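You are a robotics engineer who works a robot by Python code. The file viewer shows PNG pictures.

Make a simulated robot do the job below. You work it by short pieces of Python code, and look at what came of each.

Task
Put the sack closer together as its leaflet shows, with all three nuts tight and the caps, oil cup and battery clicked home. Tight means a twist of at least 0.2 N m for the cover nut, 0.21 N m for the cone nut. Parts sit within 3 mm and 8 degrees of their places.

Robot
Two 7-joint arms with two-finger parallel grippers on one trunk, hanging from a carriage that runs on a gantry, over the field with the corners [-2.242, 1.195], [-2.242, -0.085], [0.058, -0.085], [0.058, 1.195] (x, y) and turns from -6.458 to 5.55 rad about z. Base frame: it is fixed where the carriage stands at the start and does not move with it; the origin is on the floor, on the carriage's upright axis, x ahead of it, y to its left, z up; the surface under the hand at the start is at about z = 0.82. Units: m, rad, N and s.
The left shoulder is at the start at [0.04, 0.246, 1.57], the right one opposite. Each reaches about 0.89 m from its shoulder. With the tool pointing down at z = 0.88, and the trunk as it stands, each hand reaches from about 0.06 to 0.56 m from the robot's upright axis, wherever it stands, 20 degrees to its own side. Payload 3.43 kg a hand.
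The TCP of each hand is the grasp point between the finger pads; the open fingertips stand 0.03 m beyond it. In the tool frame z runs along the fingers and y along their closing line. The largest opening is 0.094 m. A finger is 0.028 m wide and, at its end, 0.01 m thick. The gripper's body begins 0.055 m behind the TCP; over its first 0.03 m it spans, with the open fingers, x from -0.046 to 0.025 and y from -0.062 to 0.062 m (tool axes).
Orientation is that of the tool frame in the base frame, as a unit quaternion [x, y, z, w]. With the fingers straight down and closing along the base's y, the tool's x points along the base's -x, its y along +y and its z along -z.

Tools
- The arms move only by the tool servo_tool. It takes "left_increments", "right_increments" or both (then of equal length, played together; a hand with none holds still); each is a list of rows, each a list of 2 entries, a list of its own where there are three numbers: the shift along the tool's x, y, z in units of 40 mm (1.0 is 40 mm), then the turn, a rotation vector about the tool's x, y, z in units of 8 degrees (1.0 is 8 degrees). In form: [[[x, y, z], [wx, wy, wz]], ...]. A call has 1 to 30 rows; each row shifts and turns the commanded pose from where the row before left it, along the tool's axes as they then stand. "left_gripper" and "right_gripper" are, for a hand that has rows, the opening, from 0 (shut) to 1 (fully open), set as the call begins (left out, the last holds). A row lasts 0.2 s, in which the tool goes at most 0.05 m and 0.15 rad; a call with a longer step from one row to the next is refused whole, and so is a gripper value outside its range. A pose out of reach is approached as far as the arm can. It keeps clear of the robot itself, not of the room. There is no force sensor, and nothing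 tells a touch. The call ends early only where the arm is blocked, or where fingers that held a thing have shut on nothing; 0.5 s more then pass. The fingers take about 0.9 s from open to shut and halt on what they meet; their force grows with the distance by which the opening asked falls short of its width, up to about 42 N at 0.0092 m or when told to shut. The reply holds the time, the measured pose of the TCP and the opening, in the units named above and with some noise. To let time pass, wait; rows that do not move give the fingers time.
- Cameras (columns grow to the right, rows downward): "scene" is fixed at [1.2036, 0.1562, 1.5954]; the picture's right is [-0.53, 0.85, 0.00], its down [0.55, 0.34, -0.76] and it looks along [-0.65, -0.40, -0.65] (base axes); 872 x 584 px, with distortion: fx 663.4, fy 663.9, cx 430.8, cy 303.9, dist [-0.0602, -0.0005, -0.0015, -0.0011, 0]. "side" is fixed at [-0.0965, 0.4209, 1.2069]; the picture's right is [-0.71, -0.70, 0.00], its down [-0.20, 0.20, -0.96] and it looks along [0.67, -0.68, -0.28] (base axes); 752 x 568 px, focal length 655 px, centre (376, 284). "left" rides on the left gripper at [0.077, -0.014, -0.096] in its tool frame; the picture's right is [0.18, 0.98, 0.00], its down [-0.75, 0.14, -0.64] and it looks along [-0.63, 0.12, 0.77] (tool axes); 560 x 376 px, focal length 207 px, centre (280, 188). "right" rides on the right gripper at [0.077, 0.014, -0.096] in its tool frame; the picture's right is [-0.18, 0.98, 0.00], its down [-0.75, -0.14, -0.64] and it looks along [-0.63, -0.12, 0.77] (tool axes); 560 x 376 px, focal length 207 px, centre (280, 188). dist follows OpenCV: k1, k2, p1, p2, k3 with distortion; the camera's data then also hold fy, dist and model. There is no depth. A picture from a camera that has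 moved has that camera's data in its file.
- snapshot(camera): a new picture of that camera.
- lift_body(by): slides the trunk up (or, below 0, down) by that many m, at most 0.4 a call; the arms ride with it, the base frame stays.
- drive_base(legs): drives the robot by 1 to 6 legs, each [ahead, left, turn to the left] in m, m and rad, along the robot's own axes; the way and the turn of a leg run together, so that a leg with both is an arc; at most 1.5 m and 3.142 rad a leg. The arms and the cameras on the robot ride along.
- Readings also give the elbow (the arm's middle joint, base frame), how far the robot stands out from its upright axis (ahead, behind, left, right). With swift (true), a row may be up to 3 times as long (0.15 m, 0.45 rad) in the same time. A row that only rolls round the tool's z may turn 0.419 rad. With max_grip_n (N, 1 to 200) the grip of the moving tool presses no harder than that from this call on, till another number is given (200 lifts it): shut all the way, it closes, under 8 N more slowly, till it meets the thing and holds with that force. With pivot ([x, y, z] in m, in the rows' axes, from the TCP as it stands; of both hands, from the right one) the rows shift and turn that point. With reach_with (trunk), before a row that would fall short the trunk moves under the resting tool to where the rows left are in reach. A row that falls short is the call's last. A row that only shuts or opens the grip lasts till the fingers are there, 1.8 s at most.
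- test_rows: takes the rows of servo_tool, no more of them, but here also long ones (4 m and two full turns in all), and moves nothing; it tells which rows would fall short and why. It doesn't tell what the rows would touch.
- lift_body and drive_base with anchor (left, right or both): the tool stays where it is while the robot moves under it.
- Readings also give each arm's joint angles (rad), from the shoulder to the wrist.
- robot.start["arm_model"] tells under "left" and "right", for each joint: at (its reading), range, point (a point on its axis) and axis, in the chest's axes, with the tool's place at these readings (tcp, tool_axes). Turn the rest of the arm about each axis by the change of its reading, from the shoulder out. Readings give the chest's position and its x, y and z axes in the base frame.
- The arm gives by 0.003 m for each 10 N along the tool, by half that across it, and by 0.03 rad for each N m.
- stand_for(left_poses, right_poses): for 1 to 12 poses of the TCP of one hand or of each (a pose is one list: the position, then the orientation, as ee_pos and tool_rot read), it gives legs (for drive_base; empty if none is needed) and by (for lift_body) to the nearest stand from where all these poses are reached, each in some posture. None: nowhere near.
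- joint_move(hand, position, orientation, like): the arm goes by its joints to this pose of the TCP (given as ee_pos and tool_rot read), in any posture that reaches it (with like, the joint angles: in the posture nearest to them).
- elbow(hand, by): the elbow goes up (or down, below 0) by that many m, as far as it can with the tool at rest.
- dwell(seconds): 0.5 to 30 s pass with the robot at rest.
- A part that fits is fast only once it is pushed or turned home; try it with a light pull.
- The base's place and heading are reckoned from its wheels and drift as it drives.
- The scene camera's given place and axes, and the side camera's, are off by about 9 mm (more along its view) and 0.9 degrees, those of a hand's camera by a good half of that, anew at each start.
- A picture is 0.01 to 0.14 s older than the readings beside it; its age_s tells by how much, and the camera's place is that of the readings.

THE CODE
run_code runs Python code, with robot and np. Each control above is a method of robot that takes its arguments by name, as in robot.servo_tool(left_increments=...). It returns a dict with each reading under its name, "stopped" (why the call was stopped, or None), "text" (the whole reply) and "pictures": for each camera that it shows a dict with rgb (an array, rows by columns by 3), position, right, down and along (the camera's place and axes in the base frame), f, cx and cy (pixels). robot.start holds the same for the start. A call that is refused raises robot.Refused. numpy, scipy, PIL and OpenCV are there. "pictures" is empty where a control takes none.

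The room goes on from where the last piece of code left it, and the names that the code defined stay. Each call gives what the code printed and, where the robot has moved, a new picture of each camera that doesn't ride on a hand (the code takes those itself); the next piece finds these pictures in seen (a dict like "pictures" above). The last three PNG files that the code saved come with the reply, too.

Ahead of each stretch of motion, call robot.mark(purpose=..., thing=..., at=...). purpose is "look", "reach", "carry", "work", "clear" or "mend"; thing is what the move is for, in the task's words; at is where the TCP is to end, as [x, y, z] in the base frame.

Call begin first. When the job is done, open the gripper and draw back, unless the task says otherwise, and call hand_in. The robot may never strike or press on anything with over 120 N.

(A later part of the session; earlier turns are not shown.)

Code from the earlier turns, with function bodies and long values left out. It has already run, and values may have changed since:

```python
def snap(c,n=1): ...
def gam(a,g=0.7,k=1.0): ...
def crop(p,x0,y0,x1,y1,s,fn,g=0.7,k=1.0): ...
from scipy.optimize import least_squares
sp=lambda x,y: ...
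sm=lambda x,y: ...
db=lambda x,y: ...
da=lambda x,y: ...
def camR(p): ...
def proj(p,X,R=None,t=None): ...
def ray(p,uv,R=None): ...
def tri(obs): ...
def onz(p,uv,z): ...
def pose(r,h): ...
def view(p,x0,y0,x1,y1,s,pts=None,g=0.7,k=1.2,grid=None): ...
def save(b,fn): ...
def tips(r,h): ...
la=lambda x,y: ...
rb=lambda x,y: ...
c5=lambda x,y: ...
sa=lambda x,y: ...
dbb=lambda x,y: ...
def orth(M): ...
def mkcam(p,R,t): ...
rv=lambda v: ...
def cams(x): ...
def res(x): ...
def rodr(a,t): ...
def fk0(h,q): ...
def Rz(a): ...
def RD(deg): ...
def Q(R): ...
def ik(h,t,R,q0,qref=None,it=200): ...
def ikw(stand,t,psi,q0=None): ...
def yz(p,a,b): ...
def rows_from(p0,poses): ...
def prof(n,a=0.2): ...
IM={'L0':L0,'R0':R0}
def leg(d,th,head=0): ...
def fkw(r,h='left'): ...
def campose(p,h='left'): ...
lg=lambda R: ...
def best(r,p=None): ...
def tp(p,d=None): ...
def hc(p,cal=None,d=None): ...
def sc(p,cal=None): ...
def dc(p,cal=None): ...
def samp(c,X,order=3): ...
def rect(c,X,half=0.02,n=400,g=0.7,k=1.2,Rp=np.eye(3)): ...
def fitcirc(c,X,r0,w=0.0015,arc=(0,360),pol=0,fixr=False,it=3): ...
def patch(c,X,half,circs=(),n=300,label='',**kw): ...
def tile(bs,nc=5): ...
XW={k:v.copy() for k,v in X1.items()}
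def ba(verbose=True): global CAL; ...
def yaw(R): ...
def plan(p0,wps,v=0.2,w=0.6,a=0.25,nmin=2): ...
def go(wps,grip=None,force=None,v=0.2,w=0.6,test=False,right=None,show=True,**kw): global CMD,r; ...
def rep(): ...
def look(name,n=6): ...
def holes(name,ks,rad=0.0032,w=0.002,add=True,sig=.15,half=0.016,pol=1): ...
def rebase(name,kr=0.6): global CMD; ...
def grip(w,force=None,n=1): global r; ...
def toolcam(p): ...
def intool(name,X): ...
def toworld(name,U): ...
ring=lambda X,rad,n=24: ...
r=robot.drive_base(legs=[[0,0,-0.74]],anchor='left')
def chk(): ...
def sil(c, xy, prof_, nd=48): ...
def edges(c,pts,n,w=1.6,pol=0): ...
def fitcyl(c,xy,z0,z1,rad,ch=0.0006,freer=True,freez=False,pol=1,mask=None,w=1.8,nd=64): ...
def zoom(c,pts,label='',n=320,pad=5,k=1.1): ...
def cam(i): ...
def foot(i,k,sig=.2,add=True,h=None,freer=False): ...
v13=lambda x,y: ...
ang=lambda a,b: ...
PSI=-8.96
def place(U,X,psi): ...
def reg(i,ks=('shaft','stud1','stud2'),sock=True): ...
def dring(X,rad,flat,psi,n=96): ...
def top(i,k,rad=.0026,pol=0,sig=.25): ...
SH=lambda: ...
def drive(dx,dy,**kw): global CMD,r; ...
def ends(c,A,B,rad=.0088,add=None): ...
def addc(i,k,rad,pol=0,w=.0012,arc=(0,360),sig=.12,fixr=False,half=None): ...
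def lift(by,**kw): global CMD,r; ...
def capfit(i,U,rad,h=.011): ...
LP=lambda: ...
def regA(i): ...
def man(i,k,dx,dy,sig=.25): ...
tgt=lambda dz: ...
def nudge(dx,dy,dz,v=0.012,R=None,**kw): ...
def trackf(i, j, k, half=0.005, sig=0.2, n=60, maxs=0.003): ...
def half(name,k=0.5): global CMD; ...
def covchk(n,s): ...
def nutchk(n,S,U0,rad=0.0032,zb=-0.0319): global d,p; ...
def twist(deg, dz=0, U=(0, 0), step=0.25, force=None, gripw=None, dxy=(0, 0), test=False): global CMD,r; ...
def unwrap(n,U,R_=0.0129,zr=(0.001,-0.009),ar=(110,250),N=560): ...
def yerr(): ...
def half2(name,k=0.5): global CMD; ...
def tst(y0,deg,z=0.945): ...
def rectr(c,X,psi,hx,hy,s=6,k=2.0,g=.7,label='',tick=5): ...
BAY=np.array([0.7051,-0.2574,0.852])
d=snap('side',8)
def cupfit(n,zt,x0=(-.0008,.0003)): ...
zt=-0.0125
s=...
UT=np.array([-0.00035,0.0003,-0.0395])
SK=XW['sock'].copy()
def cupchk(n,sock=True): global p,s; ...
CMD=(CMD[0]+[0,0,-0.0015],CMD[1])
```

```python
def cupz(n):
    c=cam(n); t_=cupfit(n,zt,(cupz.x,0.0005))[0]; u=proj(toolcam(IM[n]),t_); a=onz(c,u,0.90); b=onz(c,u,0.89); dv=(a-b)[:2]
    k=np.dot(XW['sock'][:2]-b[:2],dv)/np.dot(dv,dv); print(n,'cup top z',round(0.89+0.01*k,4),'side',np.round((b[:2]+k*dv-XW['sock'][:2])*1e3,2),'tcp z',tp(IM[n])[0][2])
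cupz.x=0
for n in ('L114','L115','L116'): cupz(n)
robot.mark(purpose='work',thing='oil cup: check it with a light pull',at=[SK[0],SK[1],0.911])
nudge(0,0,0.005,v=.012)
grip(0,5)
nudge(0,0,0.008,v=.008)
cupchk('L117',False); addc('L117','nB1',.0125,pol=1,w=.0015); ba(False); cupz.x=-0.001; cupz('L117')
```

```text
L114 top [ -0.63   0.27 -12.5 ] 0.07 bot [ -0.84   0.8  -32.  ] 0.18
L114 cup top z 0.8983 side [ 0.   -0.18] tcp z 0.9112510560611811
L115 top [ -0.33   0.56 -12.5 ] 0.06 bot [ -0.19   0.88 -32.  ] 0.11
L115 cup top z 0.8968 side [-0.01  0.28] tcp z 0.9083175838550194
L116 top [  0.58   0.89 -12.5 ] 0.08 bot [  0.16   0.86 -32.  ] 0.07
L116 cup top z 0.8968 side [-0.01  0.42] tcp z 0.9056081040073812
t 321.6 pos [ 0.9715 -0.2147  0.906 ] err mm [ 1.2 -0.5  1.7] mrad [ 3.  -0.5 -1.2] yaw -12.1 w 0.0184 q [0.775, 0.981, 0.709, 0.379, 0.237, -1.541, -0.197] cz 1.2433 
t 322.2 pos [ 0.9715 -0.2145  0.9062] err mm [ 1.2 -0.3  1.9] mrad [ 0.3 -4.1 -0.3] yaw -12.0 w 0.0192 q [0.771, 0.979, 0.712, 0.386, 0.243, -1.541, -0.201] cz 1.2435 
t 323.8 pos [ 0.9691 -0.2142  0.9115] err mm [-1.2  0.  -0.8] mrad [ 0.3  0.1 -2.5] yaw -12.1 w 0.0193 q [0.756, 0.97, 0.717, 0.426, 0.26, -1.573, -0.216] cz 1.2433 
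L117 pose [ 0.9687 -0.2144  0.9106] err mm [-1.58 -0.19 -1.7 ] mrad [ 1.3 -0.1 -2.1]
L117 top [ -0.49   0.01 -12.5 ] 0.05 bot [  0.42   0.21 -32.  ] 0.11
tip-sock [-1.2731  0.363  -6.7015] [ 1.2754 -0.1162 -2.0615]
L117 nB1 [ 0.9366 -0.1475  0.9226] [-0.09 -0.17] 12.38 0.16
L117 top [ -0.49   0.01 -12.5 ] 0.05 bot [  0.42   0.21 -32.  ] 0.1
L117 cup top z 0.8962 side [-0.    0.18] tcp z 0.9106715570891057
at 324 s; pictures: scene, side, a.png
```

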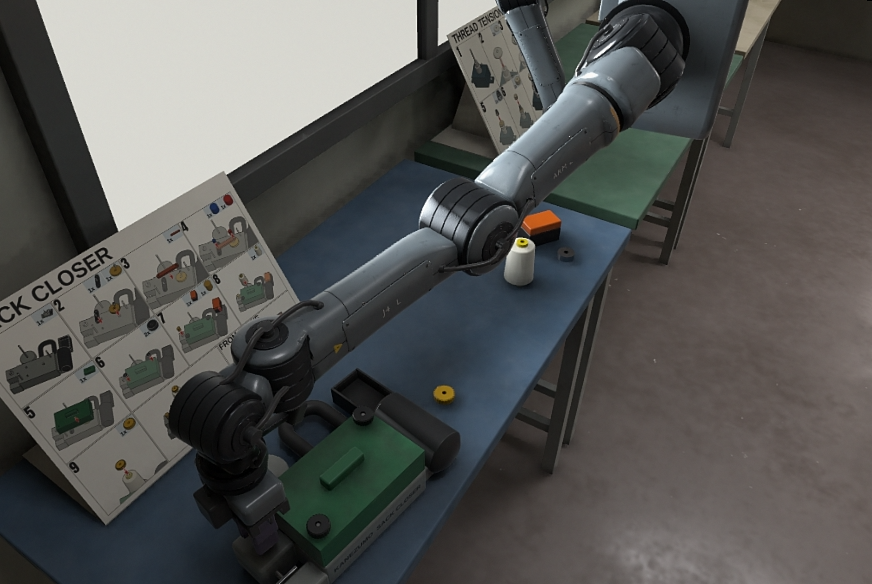

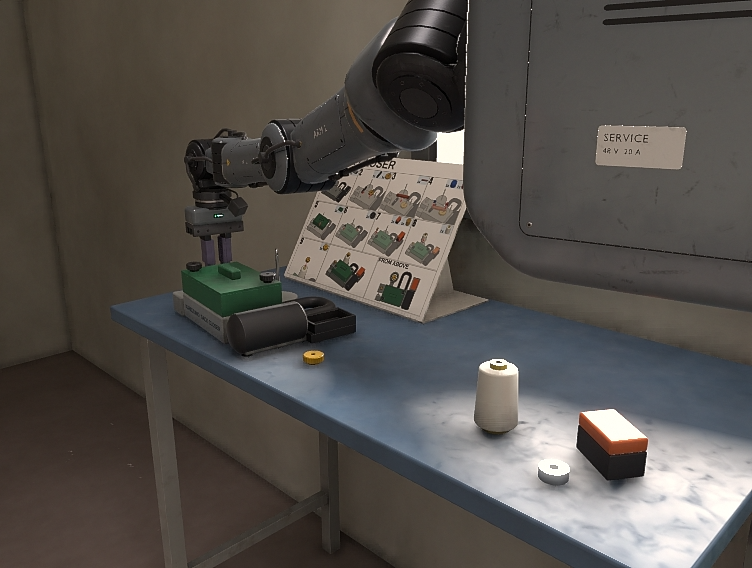

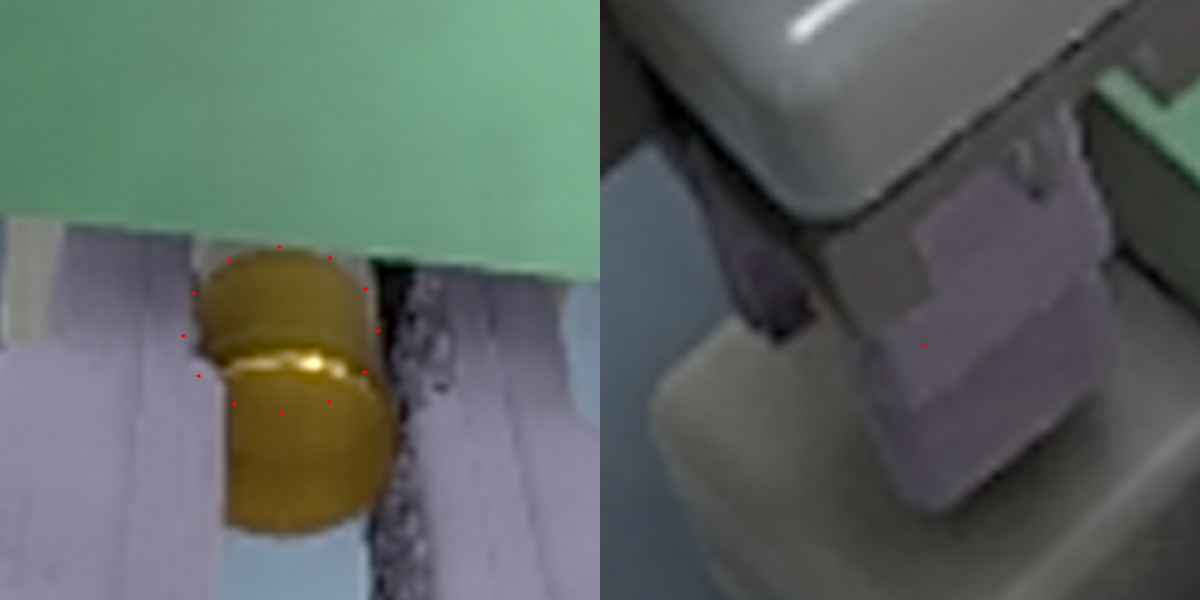

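```python
cp=r['chest position']; hd=np.arctan2(r['chest axes'][0][1],r['chest axes'][0][0])
for st in ([cp[0],cp[1],hd],[cp[0],cp[1]+.08,hd],[cp[0],cp[1]+.15,hd]):
  for cz in (1.50,1.56,1.61):
    for nm,t,ps in (('bat',[.182,-.213,.876],-35),('bathi',[.182,-.213,.93],-35),('mid',[.33,-.33,.94],-60),('bay',[.705,-.257,.885],-99),('cone',[.316,-.1925,.90],0),('conehi',[.316,-.1925,.96],0)):
        q,e,el=ikw(st+[cz],t,ps); print(np.round(st[1],2),cz,nm,np.round(q,2),np.round(e,2))
    print()
print([XW['bat%d'%i] for i in (1,2,3,4)])
Bc=np.mean([XW['bat%d'%i] for i in (1,2,3,4)],0)
save(tile([rectr(cam(n),Bc,-35,50,35,5,label=n,k=1.3) for n in ('S','D','L91','L92')],2),'a.png')
```

```text
-0.07 1.5 bat [-0.36  0.4  -0.8   1.83 -0.01 -1.3   1.66] 0.0
-0.07 1.5 bathi [-0.4   0.43 -0.78  2.02 -0.01 -1.44  1.65] 0.0
-0.07 1.5 mid [-0.36  0.03 -0.09  1.9   0.   -1.54  0.43] 0.0
-0.07 1.5 bay [ 0.12  0.15  0.92  1.19 -0.   -1.38 -1.27] 0.0
-0.07 1.5 cone [-0.73  0.08 -0.08  2.   -0.02 -1.27  1.51] 0.0
-0.07 1.5 conehi [-0.79  0.07 -0.07  2.2  -0.   -1.4   1.49] 0.0

-0.07 1.56 bat [-0.3   0.35 -0.82  1.61 -0.01 -1.15  1.66] 0.0
-0.07 1.56 bathi [-0.35  0.4  -0.8   1.81 -0.01 -1.29  1.66] 0.0
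-0.07 1.56 mid [-0.33  0.03 -0.09  1.71 -0.01 -1.38  0.44] 0.0
-0.07 1.56 bay [ 0.17  0.22  0.91  0.9  -0.01 -1.18 -1.27] 0.0
-0.07 1.56 cone [-0.65  0.09 -0.1   1.79 -0.03 -1.13  1.55] 0.0
-0.07 1.56 conehi [-0.73  0.08 -0.08  2.   -0.02 -1.27  1.51] 0.0

-0.07 1.61 bat [-0.25  0.28 -0.84  1.39  0.   -1.01  1.64] 0.0
-0.07 1.61 bathi [-0.31  0.35 -0.82  1.62 -0.01 -1.16  1.66] 0.0
-0.07 1.61 mid [-0.28  0.03 -0.09  1.52 -0.02 -1.24  0.45] 0.0
-0.07 1.61 bay [ 0.28  0.36  0.87  0.47 -0.01 -0.92 -1.26] 0.0
-0.07 1.61 cone [-0.57  0.11 -0.13  1.58 -0.04 -1.01  1.58] 0.0
-0.07 1.61 conehi [-0.67  0.09 -0.09  1.82 -0.03 -1.15  1.55] 0.0

0.01 1.5 bat [-0.27  0.22 -0.65  1.71 -0.01 -1.36  1.46] 0.0
0.01 1.5 bathi [-0.3   0.23 -0.64  1.89 -0.01 -1.51  1.46] 0.0
0.01 1.5 mid [-0.13  0.01 -0.11  1.7   0.   -1.57  0.45] 0.0
0.01 1.5 bay [ 0.24  0.24  0.75  1.   -0.   -1.33 -1.12] 0.0
0.01 1.5 cone [-0.51  0.07 -0.12  1.89 -0.01 -1.38  1.53] 0.0
0.01 1.5 conehi [-0.54  0.07 -0.12  2.08  0.   -1.53  1.52] 0.0

0.01 1.56 bat [-0.22  0.18 -0.66  1.48 -0.01 -1.2   1.47] 0.0
0.01 1.56 bathi [-0.27  0.21 -0.65  1.69 -0.01 -1.35  1.46] 0.0
0.01 1.56 mid [-0.1   0.01 -0.11  1.51 -0.01 -1.41  0.46] 0.0
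0.01 1.56 bay [ 0.34  0.32  0.72  0.62 -0.01 -1.08 -1.12] 0.0
0.01 1.56 cone [-0.44  0.07 -0.13  1.68 -0.02 -1.23  1.55] 0.0
0.01 1.56 conehi [-0.51  0.07 -0.12  1.89 -0.01 -1.38  1.53] 0.0

0.01 1.61 bat [-0.15  0.13 -0.67  1.25 -0.01 -1.05  1.47] 0.0
0.01 1.61 bathi [-0.22  0.18 -0.66  1.5  -0.01 -1.21  1.47] 0.0
0.01 1.61 mid [-0.05  0.01 -0.12  1.31 -0.01 -1.26  0.47] 0.0
0.01 1.61 bay [ 0.49  0.43  0.67  0.18  0.   -0.8  -1.13] 17.78
0.01 1.61 cone [-0.37  0.07 -0.14  1.47 -0.03 -1.09  1.56] 0.0
0.01 1.61 conehi [-0.46  0.07 -0.12  1.71 -0.02 -1.25  1.54] 0.0

0.08 1.5 bat [-0.14  0.09 -0.57  1.56 -0.01 -1.39  1.36] 0.0
0.08 1.5 bathi [-0.16  0.11 -0.57  1.74 -0.   -1.54  1.35] 0.0
0.08 1.5 mid [ 0.08 -0.01 -0.13  1.48 -0.   -1.56  0.47] 0.0
0.08 1.5 bay [ 0.42  0.32  0.6   0.72 -0.01 -1.24 -1.01] 0.0
0.08 1.5 cone [-0.31  0.05 -0.14  1.75 -0.01 -1.44  1.54] 0.0
0.08 1.5 conehi [-0.33  0.05 -0.14  1.94  0.   -1.6   1.53] 0.0

0.08 1.56 bat [-0.08  0.06 -0.58  1.32 -0.01 -1.22  1.36] 0.0
0.08 1.56 bathi [-0.13  0.09 -0.57  1.54 -0.01 -1.38  1.36] 0.0
0.08 1.56 mid [ 0.11 -0.01 -0.13  1.27 -0.01 -1.39  0.47] 0.0
0.08 1.56 bay [ 0.61  0.43  0.54  0.18  0.   -0.89 -1.02] 12.67
0.08 1.56 cone [-0.25  0.04 -0.14  1.54 -0.01 -1.28  1.55] 0.0
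0.08 1.56 conehi [-0.31  0.05 -0.14  1.75 -0.01 -1.44  1.54] 0.0

0.08 1.61 bat [-0.01  0.01 -0.58  1.07 -0.01 -1.06  1.36] 0.0
0.08 1.61 bathi [-0.09  0.06 -0.58  1.34 -0.01 -1.23  1.36] 0.0
0.08 1.61 mid [ 0.17 -0.02 -0.13  1.05 -0.01 -1.23  0.48] 0.0
0.08 1.61 bay [ 0.56  0.4   0.56  0.18  0.   -0.8  -1.02] 44.75
0.08 1.61 cone [-0.19  0.04 -0.15  1.32 -0.02 -1.13  1.56] 0.0
0.08 1.61 conehi [-0.27  0.04 -0.14  1.57 -0.01 -1.3   1.55] 0.0

[array([ 0.1965, -0.2516,  0.8642]), array([ 0.1404, -0.2124,  0.8642]), array([ 0.1643, -0.1776,  0.8642]), array([ 0.22  , -0.216 ,  0.8642])]
at 324 s; pictures: a.png
```

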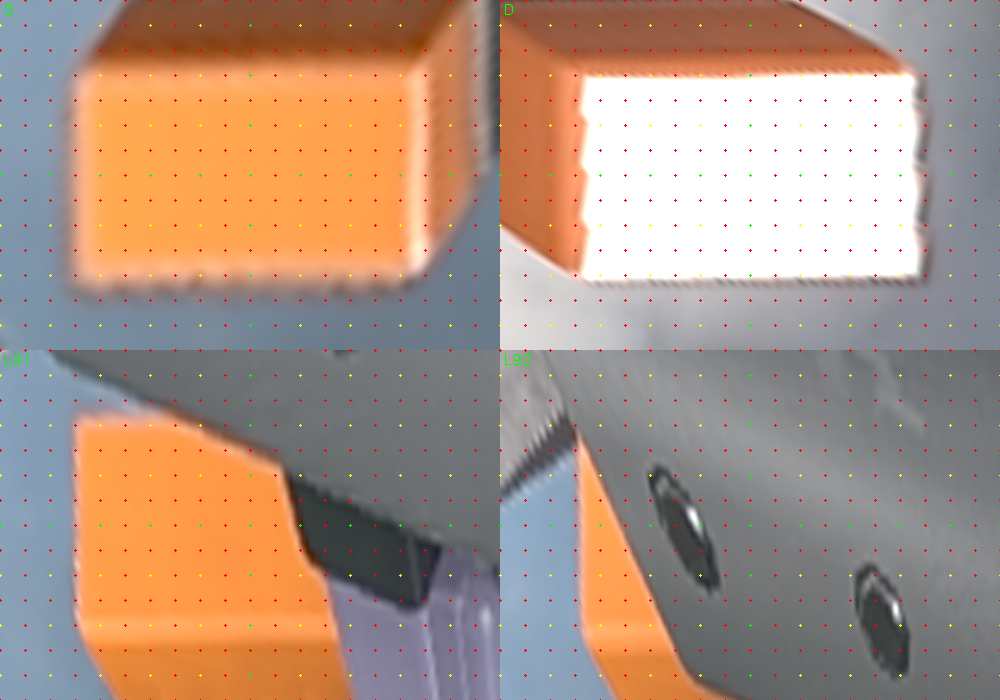

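```python
robot.mark(purpose='clear',thing='oil cup',at=[SK[0],SK[1],1.12])
grip(0.04,25)
lift(0.215)
p=look('L118')
Bc=np.array([0.1803,-0.2144,0.8642])
wp=[([0.75,-0.28,1.04],RD(-18)),([0.50,-0.34,0.965],RD(-25)),([0.30,-0.32,0.95],RD(-31)),([0.20,-0.24,0.94],RD(-34)),([Bc[0],Bc[1],0.92],RD(-34.7))]
if go(wp,v=.2,w=.6,test=True):
    robot.mark(purpose='reach',thing='battery',at=[Bc[0],Bc[1],0.873])
    go(wp,v=.2,w=.6,grip=0.066); chk(); print(r['left_elbow'])
    p=look('L119'); c=cam('L119')
    save(view(p,0,0,560,376,2,pts=[proj(c,Bc)]),'a.png'); save(rectr(c,Bc,-34.7,50,35,8,k=1.2),'b.png')
```

```text
t 324.7 pos [ 0.9701 -0.2128  0.9136] err mm [-0.2  1.4  1.3] mrad [ 0.2 -0.6 -0.7] yaw -12.0 w 0.0401 q [0.756, 0.972, 0.717, 0.429, 0.262, -1.576, -0.218] cz 1.2434 
t 327.8 pos [ 0.971  -0.2136  1.1281] err mm [0. 0. 0.] mrad [0. 0. 0.] yaw -12.1 w 0.0401 q [0.757, 0.974, 0.716, 0.424, 0.244, -1.576, -0.202] cz 1.4573 

L118 pose [ 0.9703 -0.2146  1.1282] err mm [-0.73 -1.05  0.12] mrad [ 0.4 -0.3  0.1]
24 every row is in reach
t 329.6 pos [ 0.9175 -0.2305  1.1053] err mm [737.2 -16.1 185.3] mrad [  2.3  -0.2 374.1] yaw -13.3 w 0.0663 q [0.459, 0.74, 0.944, 0.918, -0.037, -1.766, 0.066] cz 1.4576 stopped in row 4 (left hand): the arm was blocked (arm near the robot's body); the commanded pose is now the measured one
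Traceback (most recent call last):
  File "code145", line 9, in <module>
    go(wp,v=.2,w=.6,grip=0.066); chk(); print(r['left_elbow'])
                                 ~~~^^
  File "code28", line 3, in chk
    if r['stopped']: raise RuntimeError(r['stopped'])
                     ^^^^^^^^^^^^^^^^^^^^^^^^^^^^^^^^
RuntimeError: stopped in row 4 (left hand): the arm was blocked (arm near the robot's body); the commanded pose is now the measured one
at 330 s; pictures: scene, side
```

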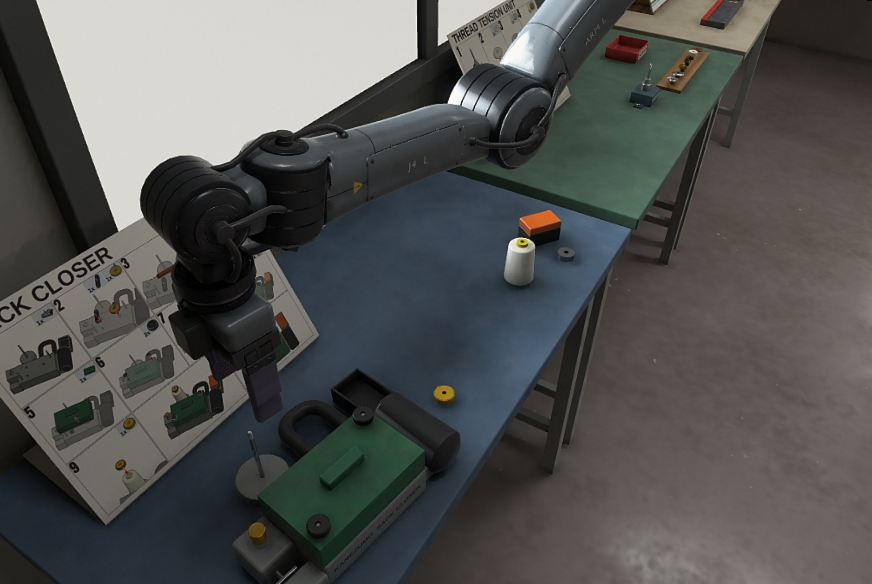

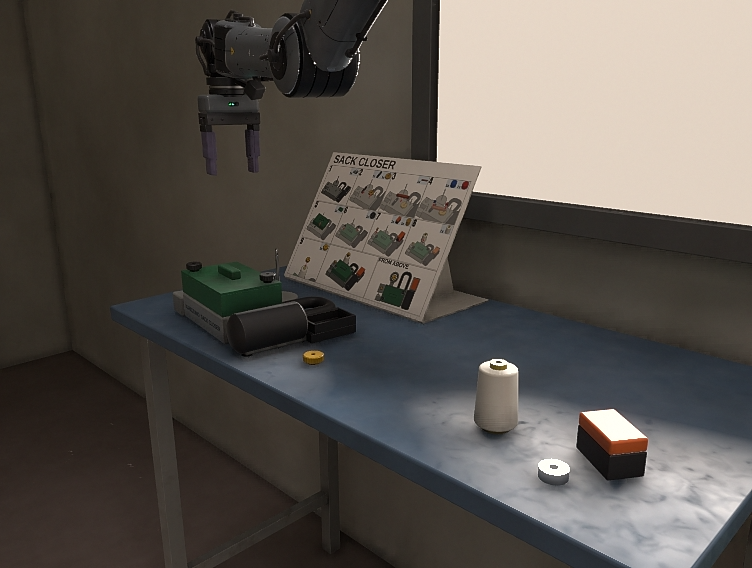

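```python
CMD=best(r)
def j6chk(wp,v=.2,w=.6):
    cp=r['chest position']; hd=np.arctan2(r['chest axes'][0][1],r['chest axes'][0][0]); sh=np.array(cp)+Rz(hd)@[.04,.246,0]; ok=True; out=[]
    for t,R in plan(CMD,wp,v,w):
        q,e,el=ikw([cp[0],cp[1],hd,cp[2]],t,yaw(R)); az=np.degrees(np.arctan2(t[1]-el[1],t[0]-el[0])); dy=(yaw(R)-az+180)%360-180
        out.append('%.2f/%d'%(q[5],dy))
    print(' '.join(out))
wp=[([0.885,-0.24,1.03],RD(-15)),([0.78,-0.28,0.972],RD(-20)),([0.58,-0.34,0.93],RD(-25)),([0.33,-0.33,0.925],RD(-31)),([0.21,-0.25,0.925],RD(-34)),([Bc[0],Bc[1],0.918],RD(-34.7))]
j6chk(wp); go(wp,test=True)
```

```text
-1.74/1 -1.69/1 -1.65/1 -1.65/2 -1.66/3 -1.67/4 -1.67/6 -1.67/8 -1.67/11 -1.66/14 -1.66/17 -1.66/20 -1.66/24 -1.65/28 -1.64/33 -1.63/38 -1.62/44 -1.62/51 -1.61/58 -1.59/65 -1.57/73 -1.55/81 -1.53/91 -1.52/94
24 every row is in reach
at 330 s; pictures: scene, side
```

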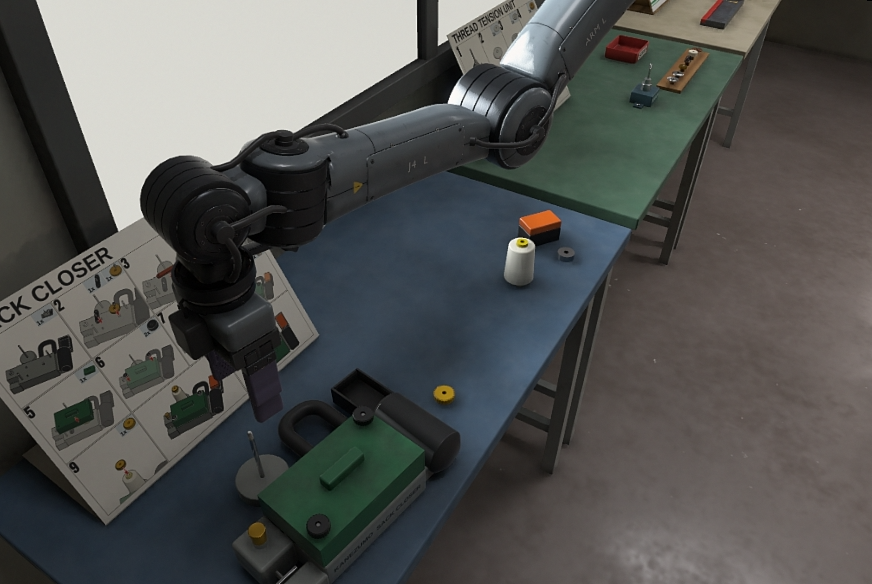

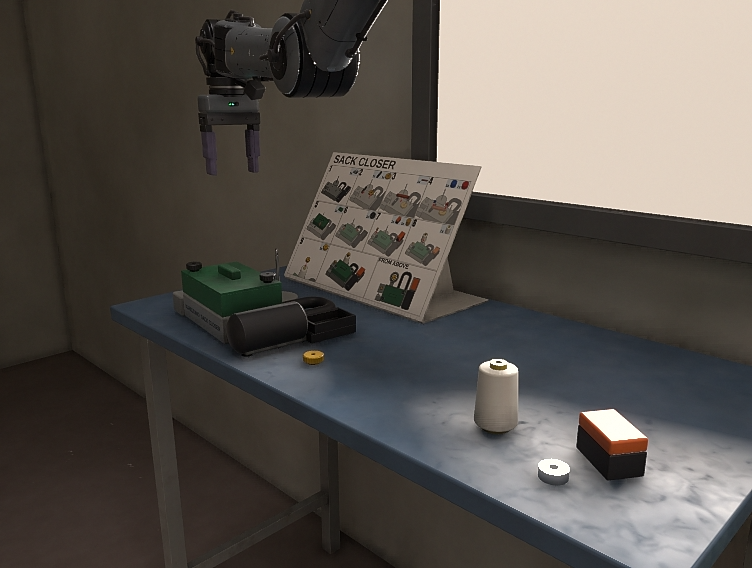

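```python
robot.mark(purpose='reach',thing='battery',at=[Bc[0],Bc[1],0.873])
go(wp,v=.2,w=.6); chk(); print(r['left_elbow'])
p=look('L119'); c=cam('L119')
save(view(p,0,0,560,376,2,pts=[proj(c,Bc)]),'a.png'); save(rectr(c,Bc,-34.7,50,35,8,k=1.2),'b.png')
```

```text
t 335.5 pos [ 0.1828 -0.2144  0.9188] err mm [2.5 0.  0.8] mrad [ 1.9 -4.4  0.3] yaw -34.7 w 0.0663 q [-0.363, 0.463, -0.894, 2.101, 0.344, -1.524, 1.412] cz 1.4583 
[0.4168, 0.0521, 1.1541]
L119 pose [ 0.1829 -0.2143  0.918 ] err mm [ 2.56  0.14 -0.  ] mrad [ 2.7 -3.7  0.9]
at 336 s; pictures: scene, side, a.png, b.png
```

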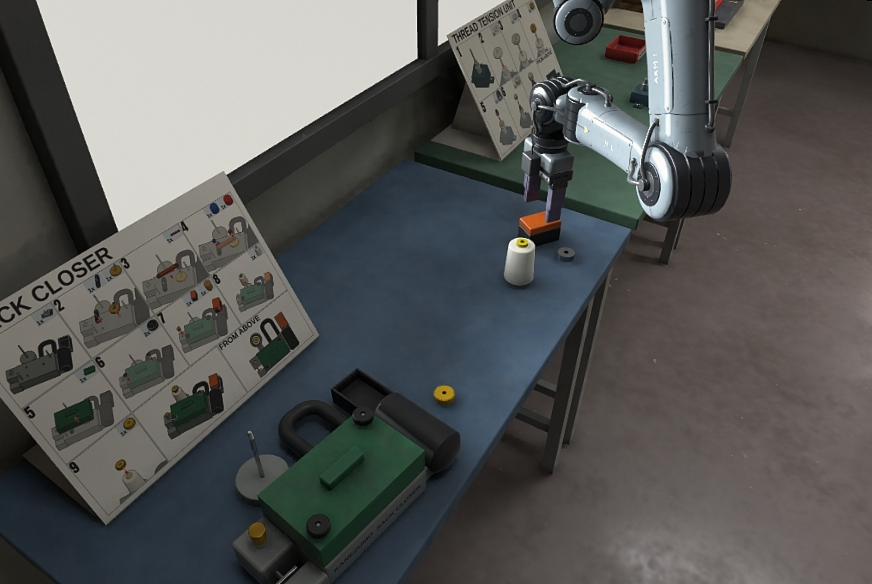

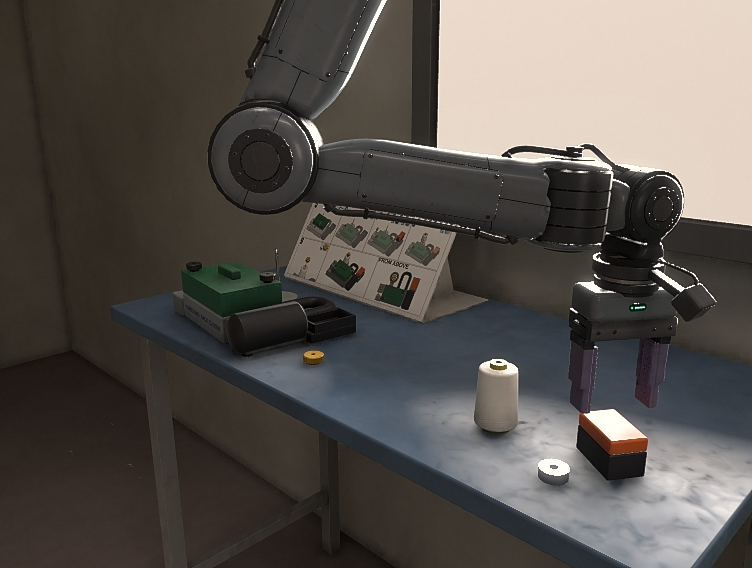

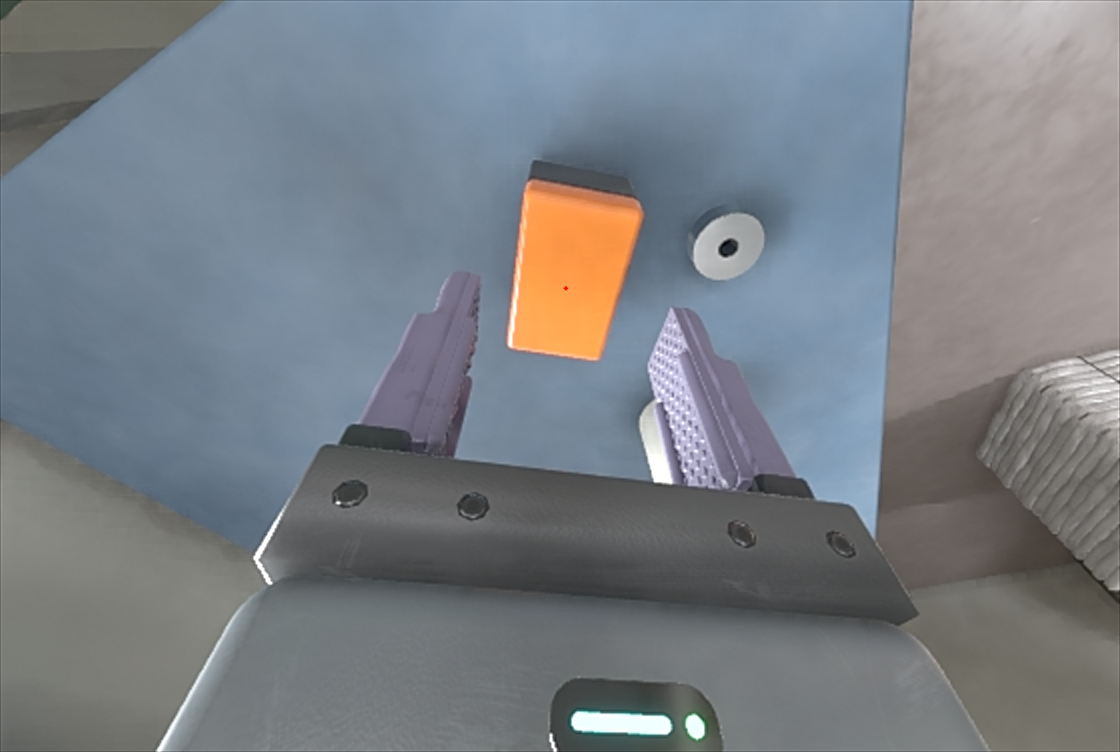

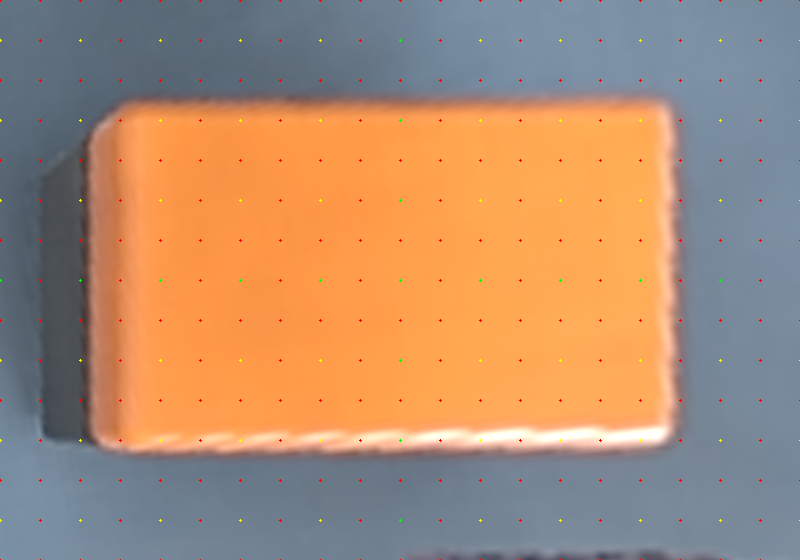

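```python
def edge(c,P0,P1,nrm,w=0.003,n=30):
    s_=np.linspace(0,1,n); o=np.linspace(-w,w,81)
    P=P0+(P1-P0)*s_[:,None,None]+np.array(nrm)*o[None,:,None]
    g=np.linalg.norm(np.gradient(samp(c,P),axis=1),axis=2); g=np.maximum(g-0.5*g.max(1,keepdims=True),0)+1e-9
    e=(g*o).sum(1)/g.sum(1); L=np.linalg.norm(P1-P0)
    f=least_squares(lambda x:x[0]+x[1]*(s_-.5)*L*1e3-e*1e3,[0,0],loss='cauchy',f_scale=.15); return f.x[0],np.degrees(f.x[1])
def batfit(n,U):
    tc=toolcam(IM[n]); U=np.array(U); V=lambda x,y,z:U+np.array([x,y,z])/1e3
    a=edge(tc,V(-30,22,-1.5),V(-8,22,-1.5),[0,1,0]); b=edge(tc,V(-30,-22,-1.5),V(-16,-22,-1.5),[0,1,0])
    f=edge(tc,V(34.6,-15,-.7),V(34.6,15,-.7),[1,0,0]); g=edge(tc,V(-35,-17,-44),V(-35,17,-44),[1,0,0])
    print(n,'y+',np.round(a,2),'y-',np.round(b,2),'far',np.round(f,2),'nearbottom',np.round(g,2))
    return rectr(tc,U,0,55,35,6,k=1.2,label=n)
Bc=Bc+Rz(np.radians(-34.7))@[0.0002,0.0005,0]; half2('L119',0.6)
go([([Bc[0],Bc[1],0.897],RD(-34.5)),([Bc[0],Bc[1],0.8725],RD(-34.5))],v=.07); chk()
p=look('L120'); UB=intool('L120',Bc); print(UB*1e3); im=batfit('L120',[0,0,UB[2]]); save(im,'a.png')
```

```text
t 337.0 pos [ 0.1814 -0.2142  0.8728] err mm [ 0.6 -0.1  0.3] mrad [ 0.9 -3.3 -2. ] yaw -34.6 w 0.0663 q [-0.401, 0.387, -0.827, 1.957, 0.319, -1.403, 1.36] cz 1.4584 
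L120 pose [ 0.1811 -0.2149  0.8727] err mm [ 0.35 -0.82  0.18] mrad [ 2.  -2.9 -1.9]
[-0.7617  0.4475 -8.484 ]
L120 y+ [-0.22  0.1 ] y- [1.49 0.42] far [-0.91 -0.19] nearbottom [-1.21 -0.35]
at 337 s; pictures: scene, side, a.png
```

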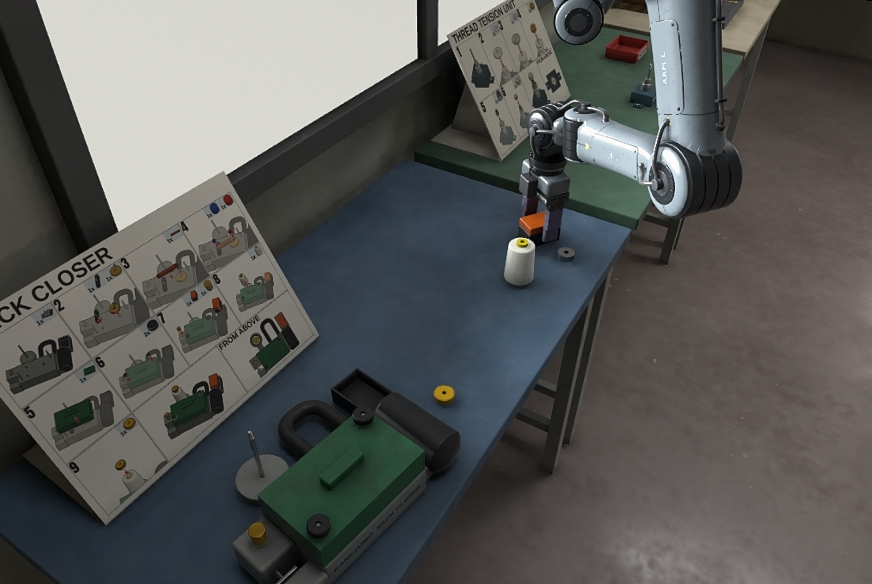

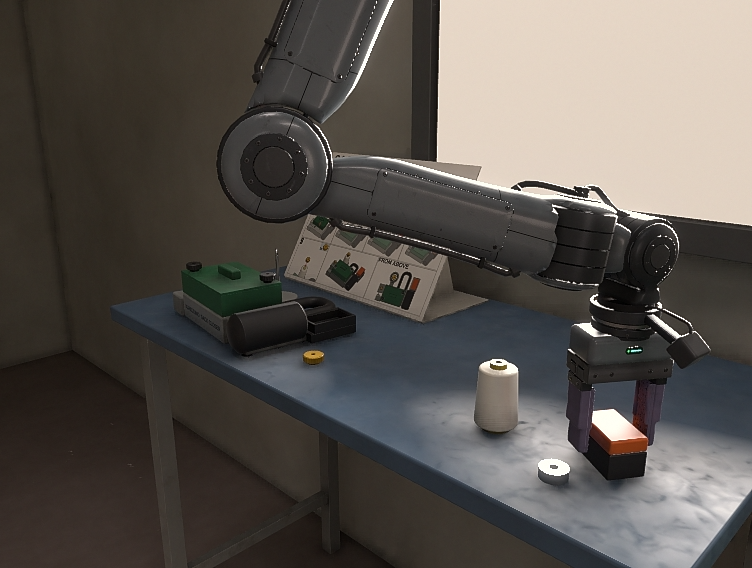

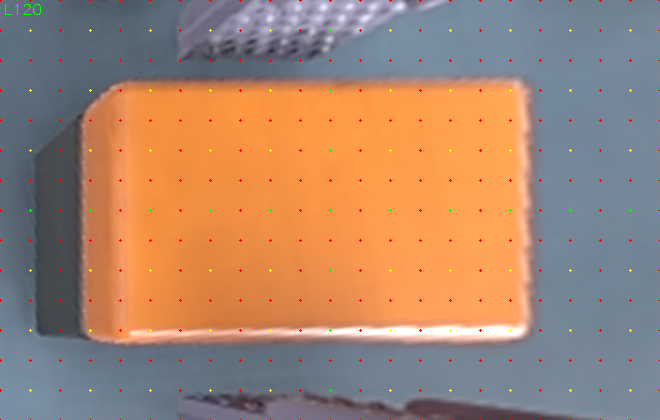

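```python
grip(0,35)
p=look('L121'); im=batfit('L121',[0,0,UB[2]]); half2('L121',0.6)
T,R=place([-0.001,0.0003,0],BAY,PSI-90); T[2]=0.932
wp=[(CMD[0]+[0.004,-0.01,0.025],RD(-36)),([0.24,-0.31,0.922],RD(-50)),([0.40,-0.35,0.932],RD(-72)),([0.60,-0.29,0.942],RD(-95)),(T+[-0.015,-0.004,0.008],R),(T,R)]
j6chk(wp,.18)
if 0.040<r['left_grip_width']<0.046 and go(wp,v=.18,test=True):
    robot.mark(purpose='carry',thing='battery',at=[BAY[0],BAY[1],0.89])
    go(wp,v=.18); chk()
    p=look('L122'); im2=batfit('L122',[0,0,UB[2]]); c=cam('L122')
    save(view(p,0,0,560,376,2,pts=[proj(c,BAY),proj(c,XW['ynut'])]),'a.png'); save(rectr(c,BAY,PSI-90,60,45,7,k=1.8),'b.png')
```

```text
t 338.3 pos [ 0.1814 -0.2142  0.8728] err mm [ 0.6 -0.1  0.3] mrad [ 0.9 -3.3 -2. ] yaw -34.6 w 0.0439 q [-0.401, 0.387, -0.827, 1.957, 0.319, -1.403, 1.36] cz 1.4584 
L121 pose [ 0.1811 -0.215   0.8726] err mm [ 0.34 -0.91  0.15] mrad [ 1.9 -2.9 -2. ]
L121 y+ [-0.2  -1.42] y- [1.62 0.35] far [-1.07 -0.2 ] nearbottom [-1.26 -0.25]
-1.43/93 -1.50/83 -1.55/71 -1.58/60 -1.60/47 -1.62/35 -1.63/24 -1.64/13 -1.65/2 -1.66/-8 -1.67/-18 -1.68/-28 -1.69/-37 -1.69/-46 -1.69/-55 -1.69/-61 -1.68/-67 -1.66/-71 -1.64/-72
19 every row is in reach
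t 342.7 pos [ 0.705  -0.2561  0.9309] err mm [ 0.4  2.2 -1.1] mrad [ 1.9 -1.8 -1.1] yaw -99.0 w 0.0438 q [0.113, 0.129, 1.035, 1.468, -0.501, -1.644, -0.881] cz 1.4579 
L122 pose [ 0.7045 -0.2566  0.931 ] err mm [-0.18  1.76 -1.02] mrad [ 2.3 -1.6 -0.6]
L122 y+ [ 0.08 -0.52] y- [0.19 0.33] far [-1.24  0.48] nearbottom [-1.07 -0.55]
at 343 s; pictures: scene, side, a.png, b.png
```

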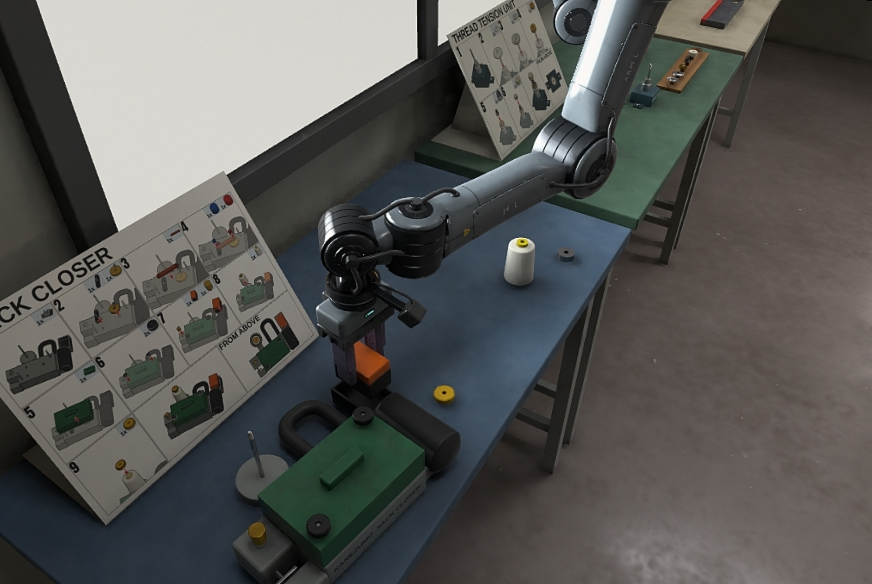

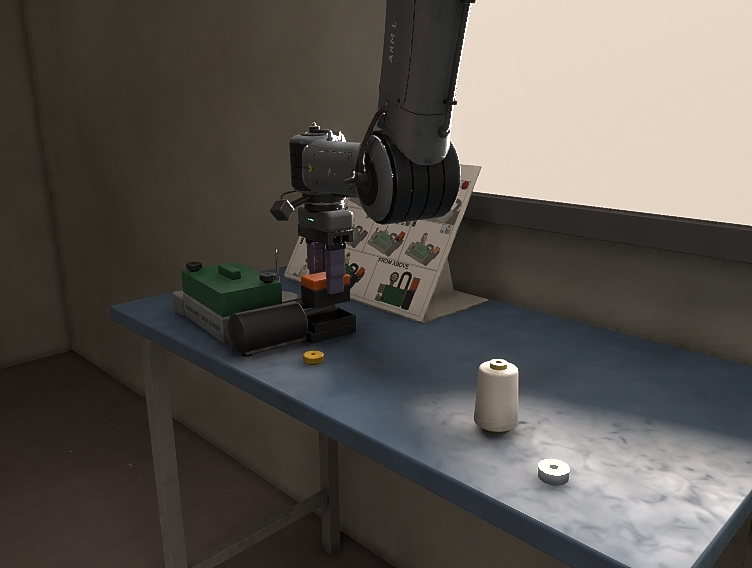

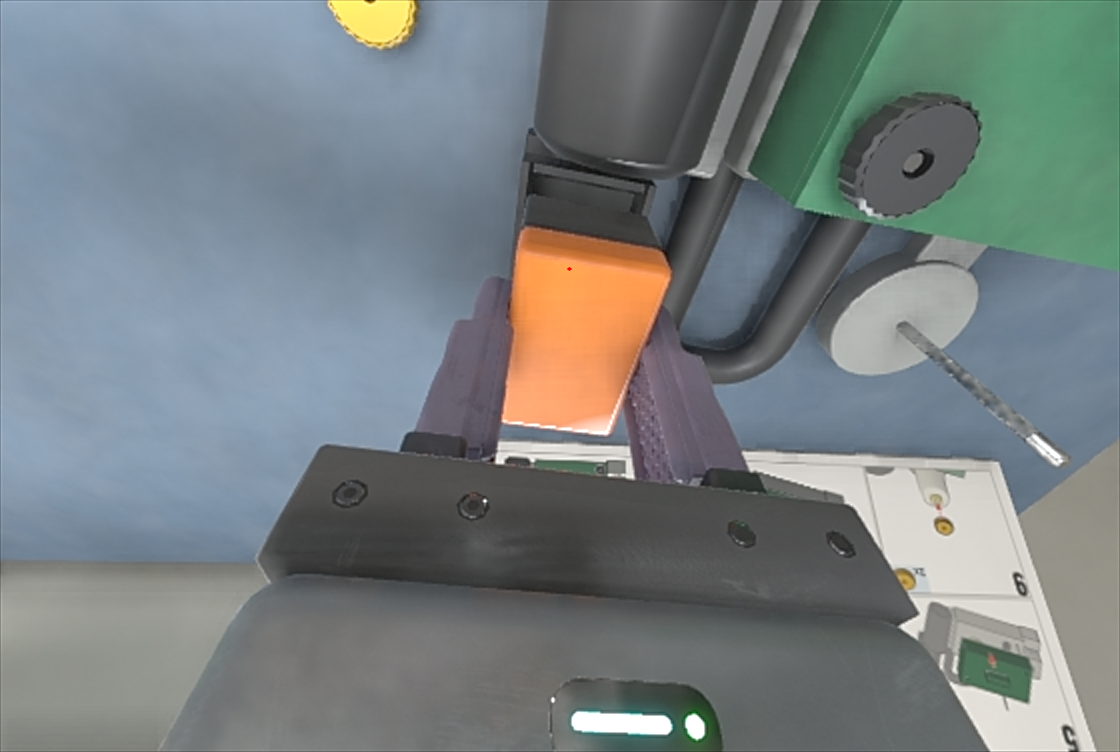

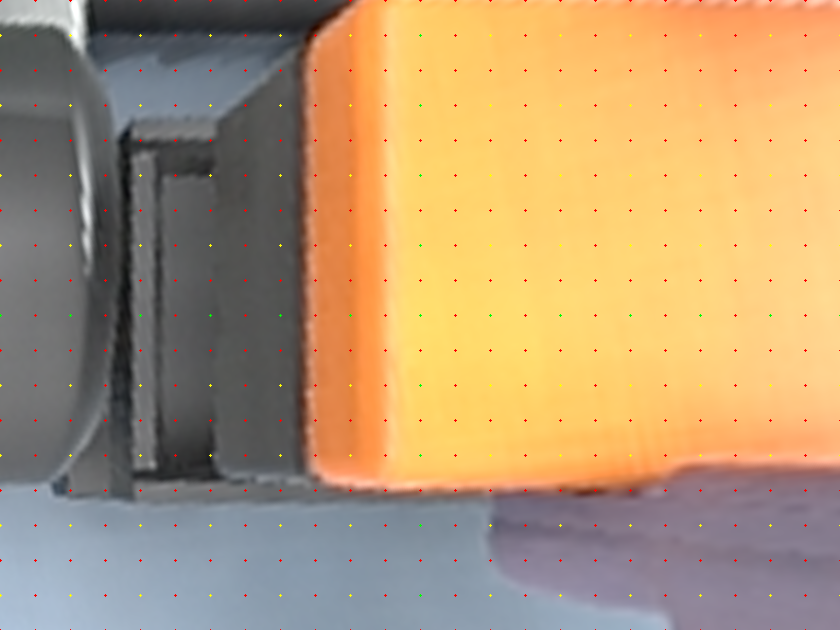

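```python
BAY2=BAY+Rz(np.radians(-99))@[-0.0004,0.0004,0]
half2('L122',0.6); UBb=np.array([-0.0011,0.0003,-0.053])
T,R=place(UBb,BAY2+[0,0,0.003],PSI-90)
go([(T+[0,0,0.012],R),(T,R)],v=.04); chk()
def batchk(n):
    global p,s,d
    p=look(n); batfit(n,[0,0,UB[2]]); c=cam(n); print('bottom-bay',Rz(np.radians(99))@(toworld(n,UBb)-BAY2)*1e3)
    s=snap('scene',8); d=snap('side',8); u=proj(dc(d),BAY); u2=proj(sc(s),BAY)
    save(rectr(c,BAY2+Rz(np.radians(-99))@[-.03,0,0],PSI-90,25,35,10,k=2.2),'b.png')
    save(np.hstack([view(d,int(u[0])-35,int(u[1])-40,int(u[0])+35,int(u[1])+30,9,k=2.5),view(s,int(u2[0])-45,int(u2[1])-50,int(u2[0])+45,int(u2[1])+40,7,k=2.5)]),'a.png')
batchk('L123')
```

```text
t 344.0 pos [ 0.7055 -0.2574  0.9079] err mm [ 0.4  0.7 -0.1] mrad [ 2.6 -0.8  1.3] yaw -98.9 w 0.0438 q [0.094, 0.154, 1.002, 1.391, -0.483, -1.573, -0.866] cz 1.4579 
L123 pose [ 0.7054 -0.2577  0.9074] err mm [ 0.28  0.43 -0.55] mrad [ 3.1 -0.6  0.8]
L123 y+ [ 0.14 -1.35] y- [0.15 1.06] far [-1.38  0.54] nearbottom [-1.39 -0.08]
bottom-bay [-0.6363  0.2101  2.449 ]
at 344 s; pictures: scene, side, b.png, a.png
```

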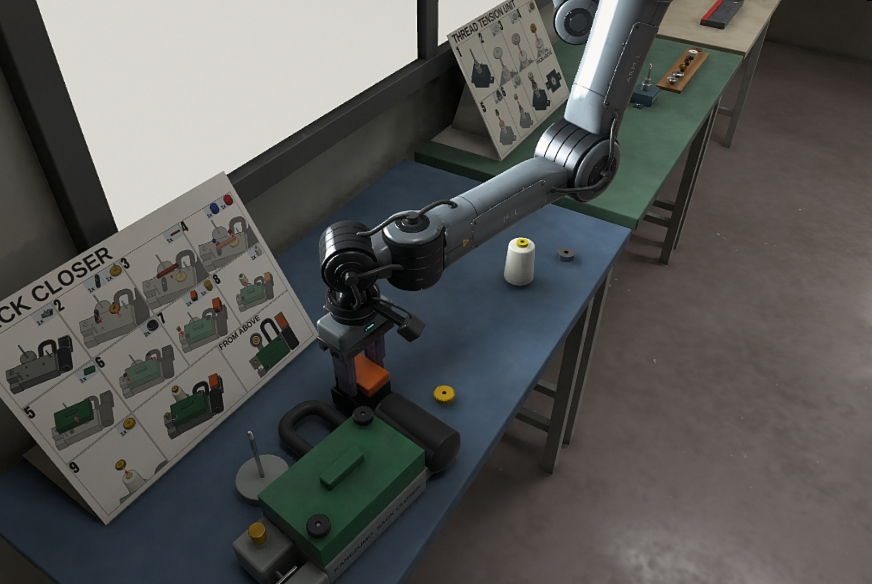

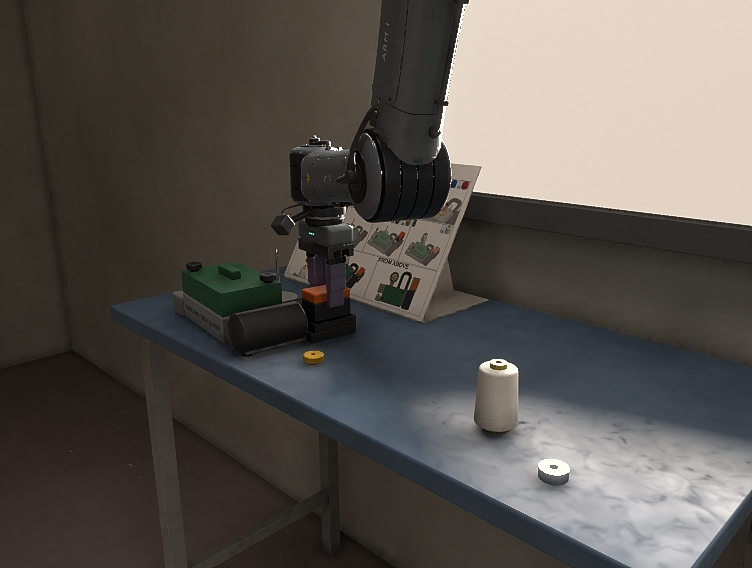

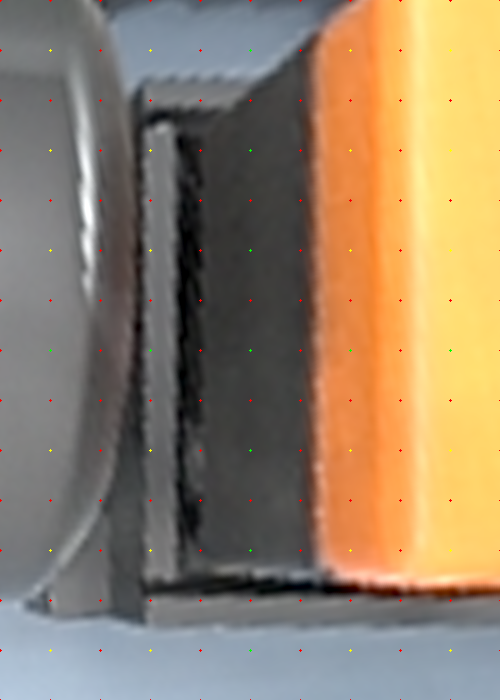

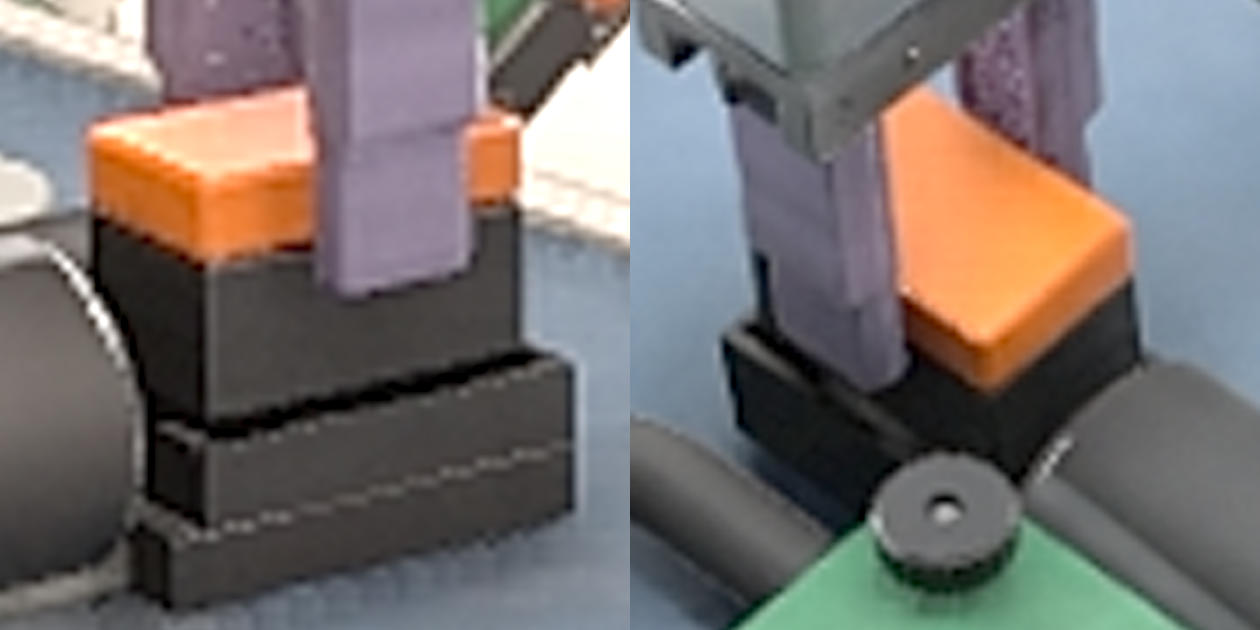

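```python
go([(CMD[0]+[-0.0002,-0.0004,-0.003],CMD[1]),(CMD[0]+[-0.0002,-0.0004,-0.018],CMD[1])],v=.016,grip=0,force=42); chk()
batchk('L124')
```

```text
t 345.9 pos [ 0.7054 -0.2583  0.8916] err mm [0.5 0.2 1.6] mrad [ 1.7 -1.1 -1.3] yaw -99.0 w 0.0438 q [0.084, 0.171, 0.974, 1.335, -0.469, -1.518, -0.857] cz 1.458 
L124 pose [ 0.7051 -0.2586  0.8919] err mm [ 0.26 -0.08  1.88] mrad [ 2.1 -0.3 -1. ]
L124 y+ [ 0.12 -1.32] y- [0.16 1.11] far [-1.38 -0.6 ] nearbottom [-0.19 -0.13]
bottom-bay [  0.3535   0.1331 -13.1216]
at 346 s; pictures: scene, side, b.png, a.png
```

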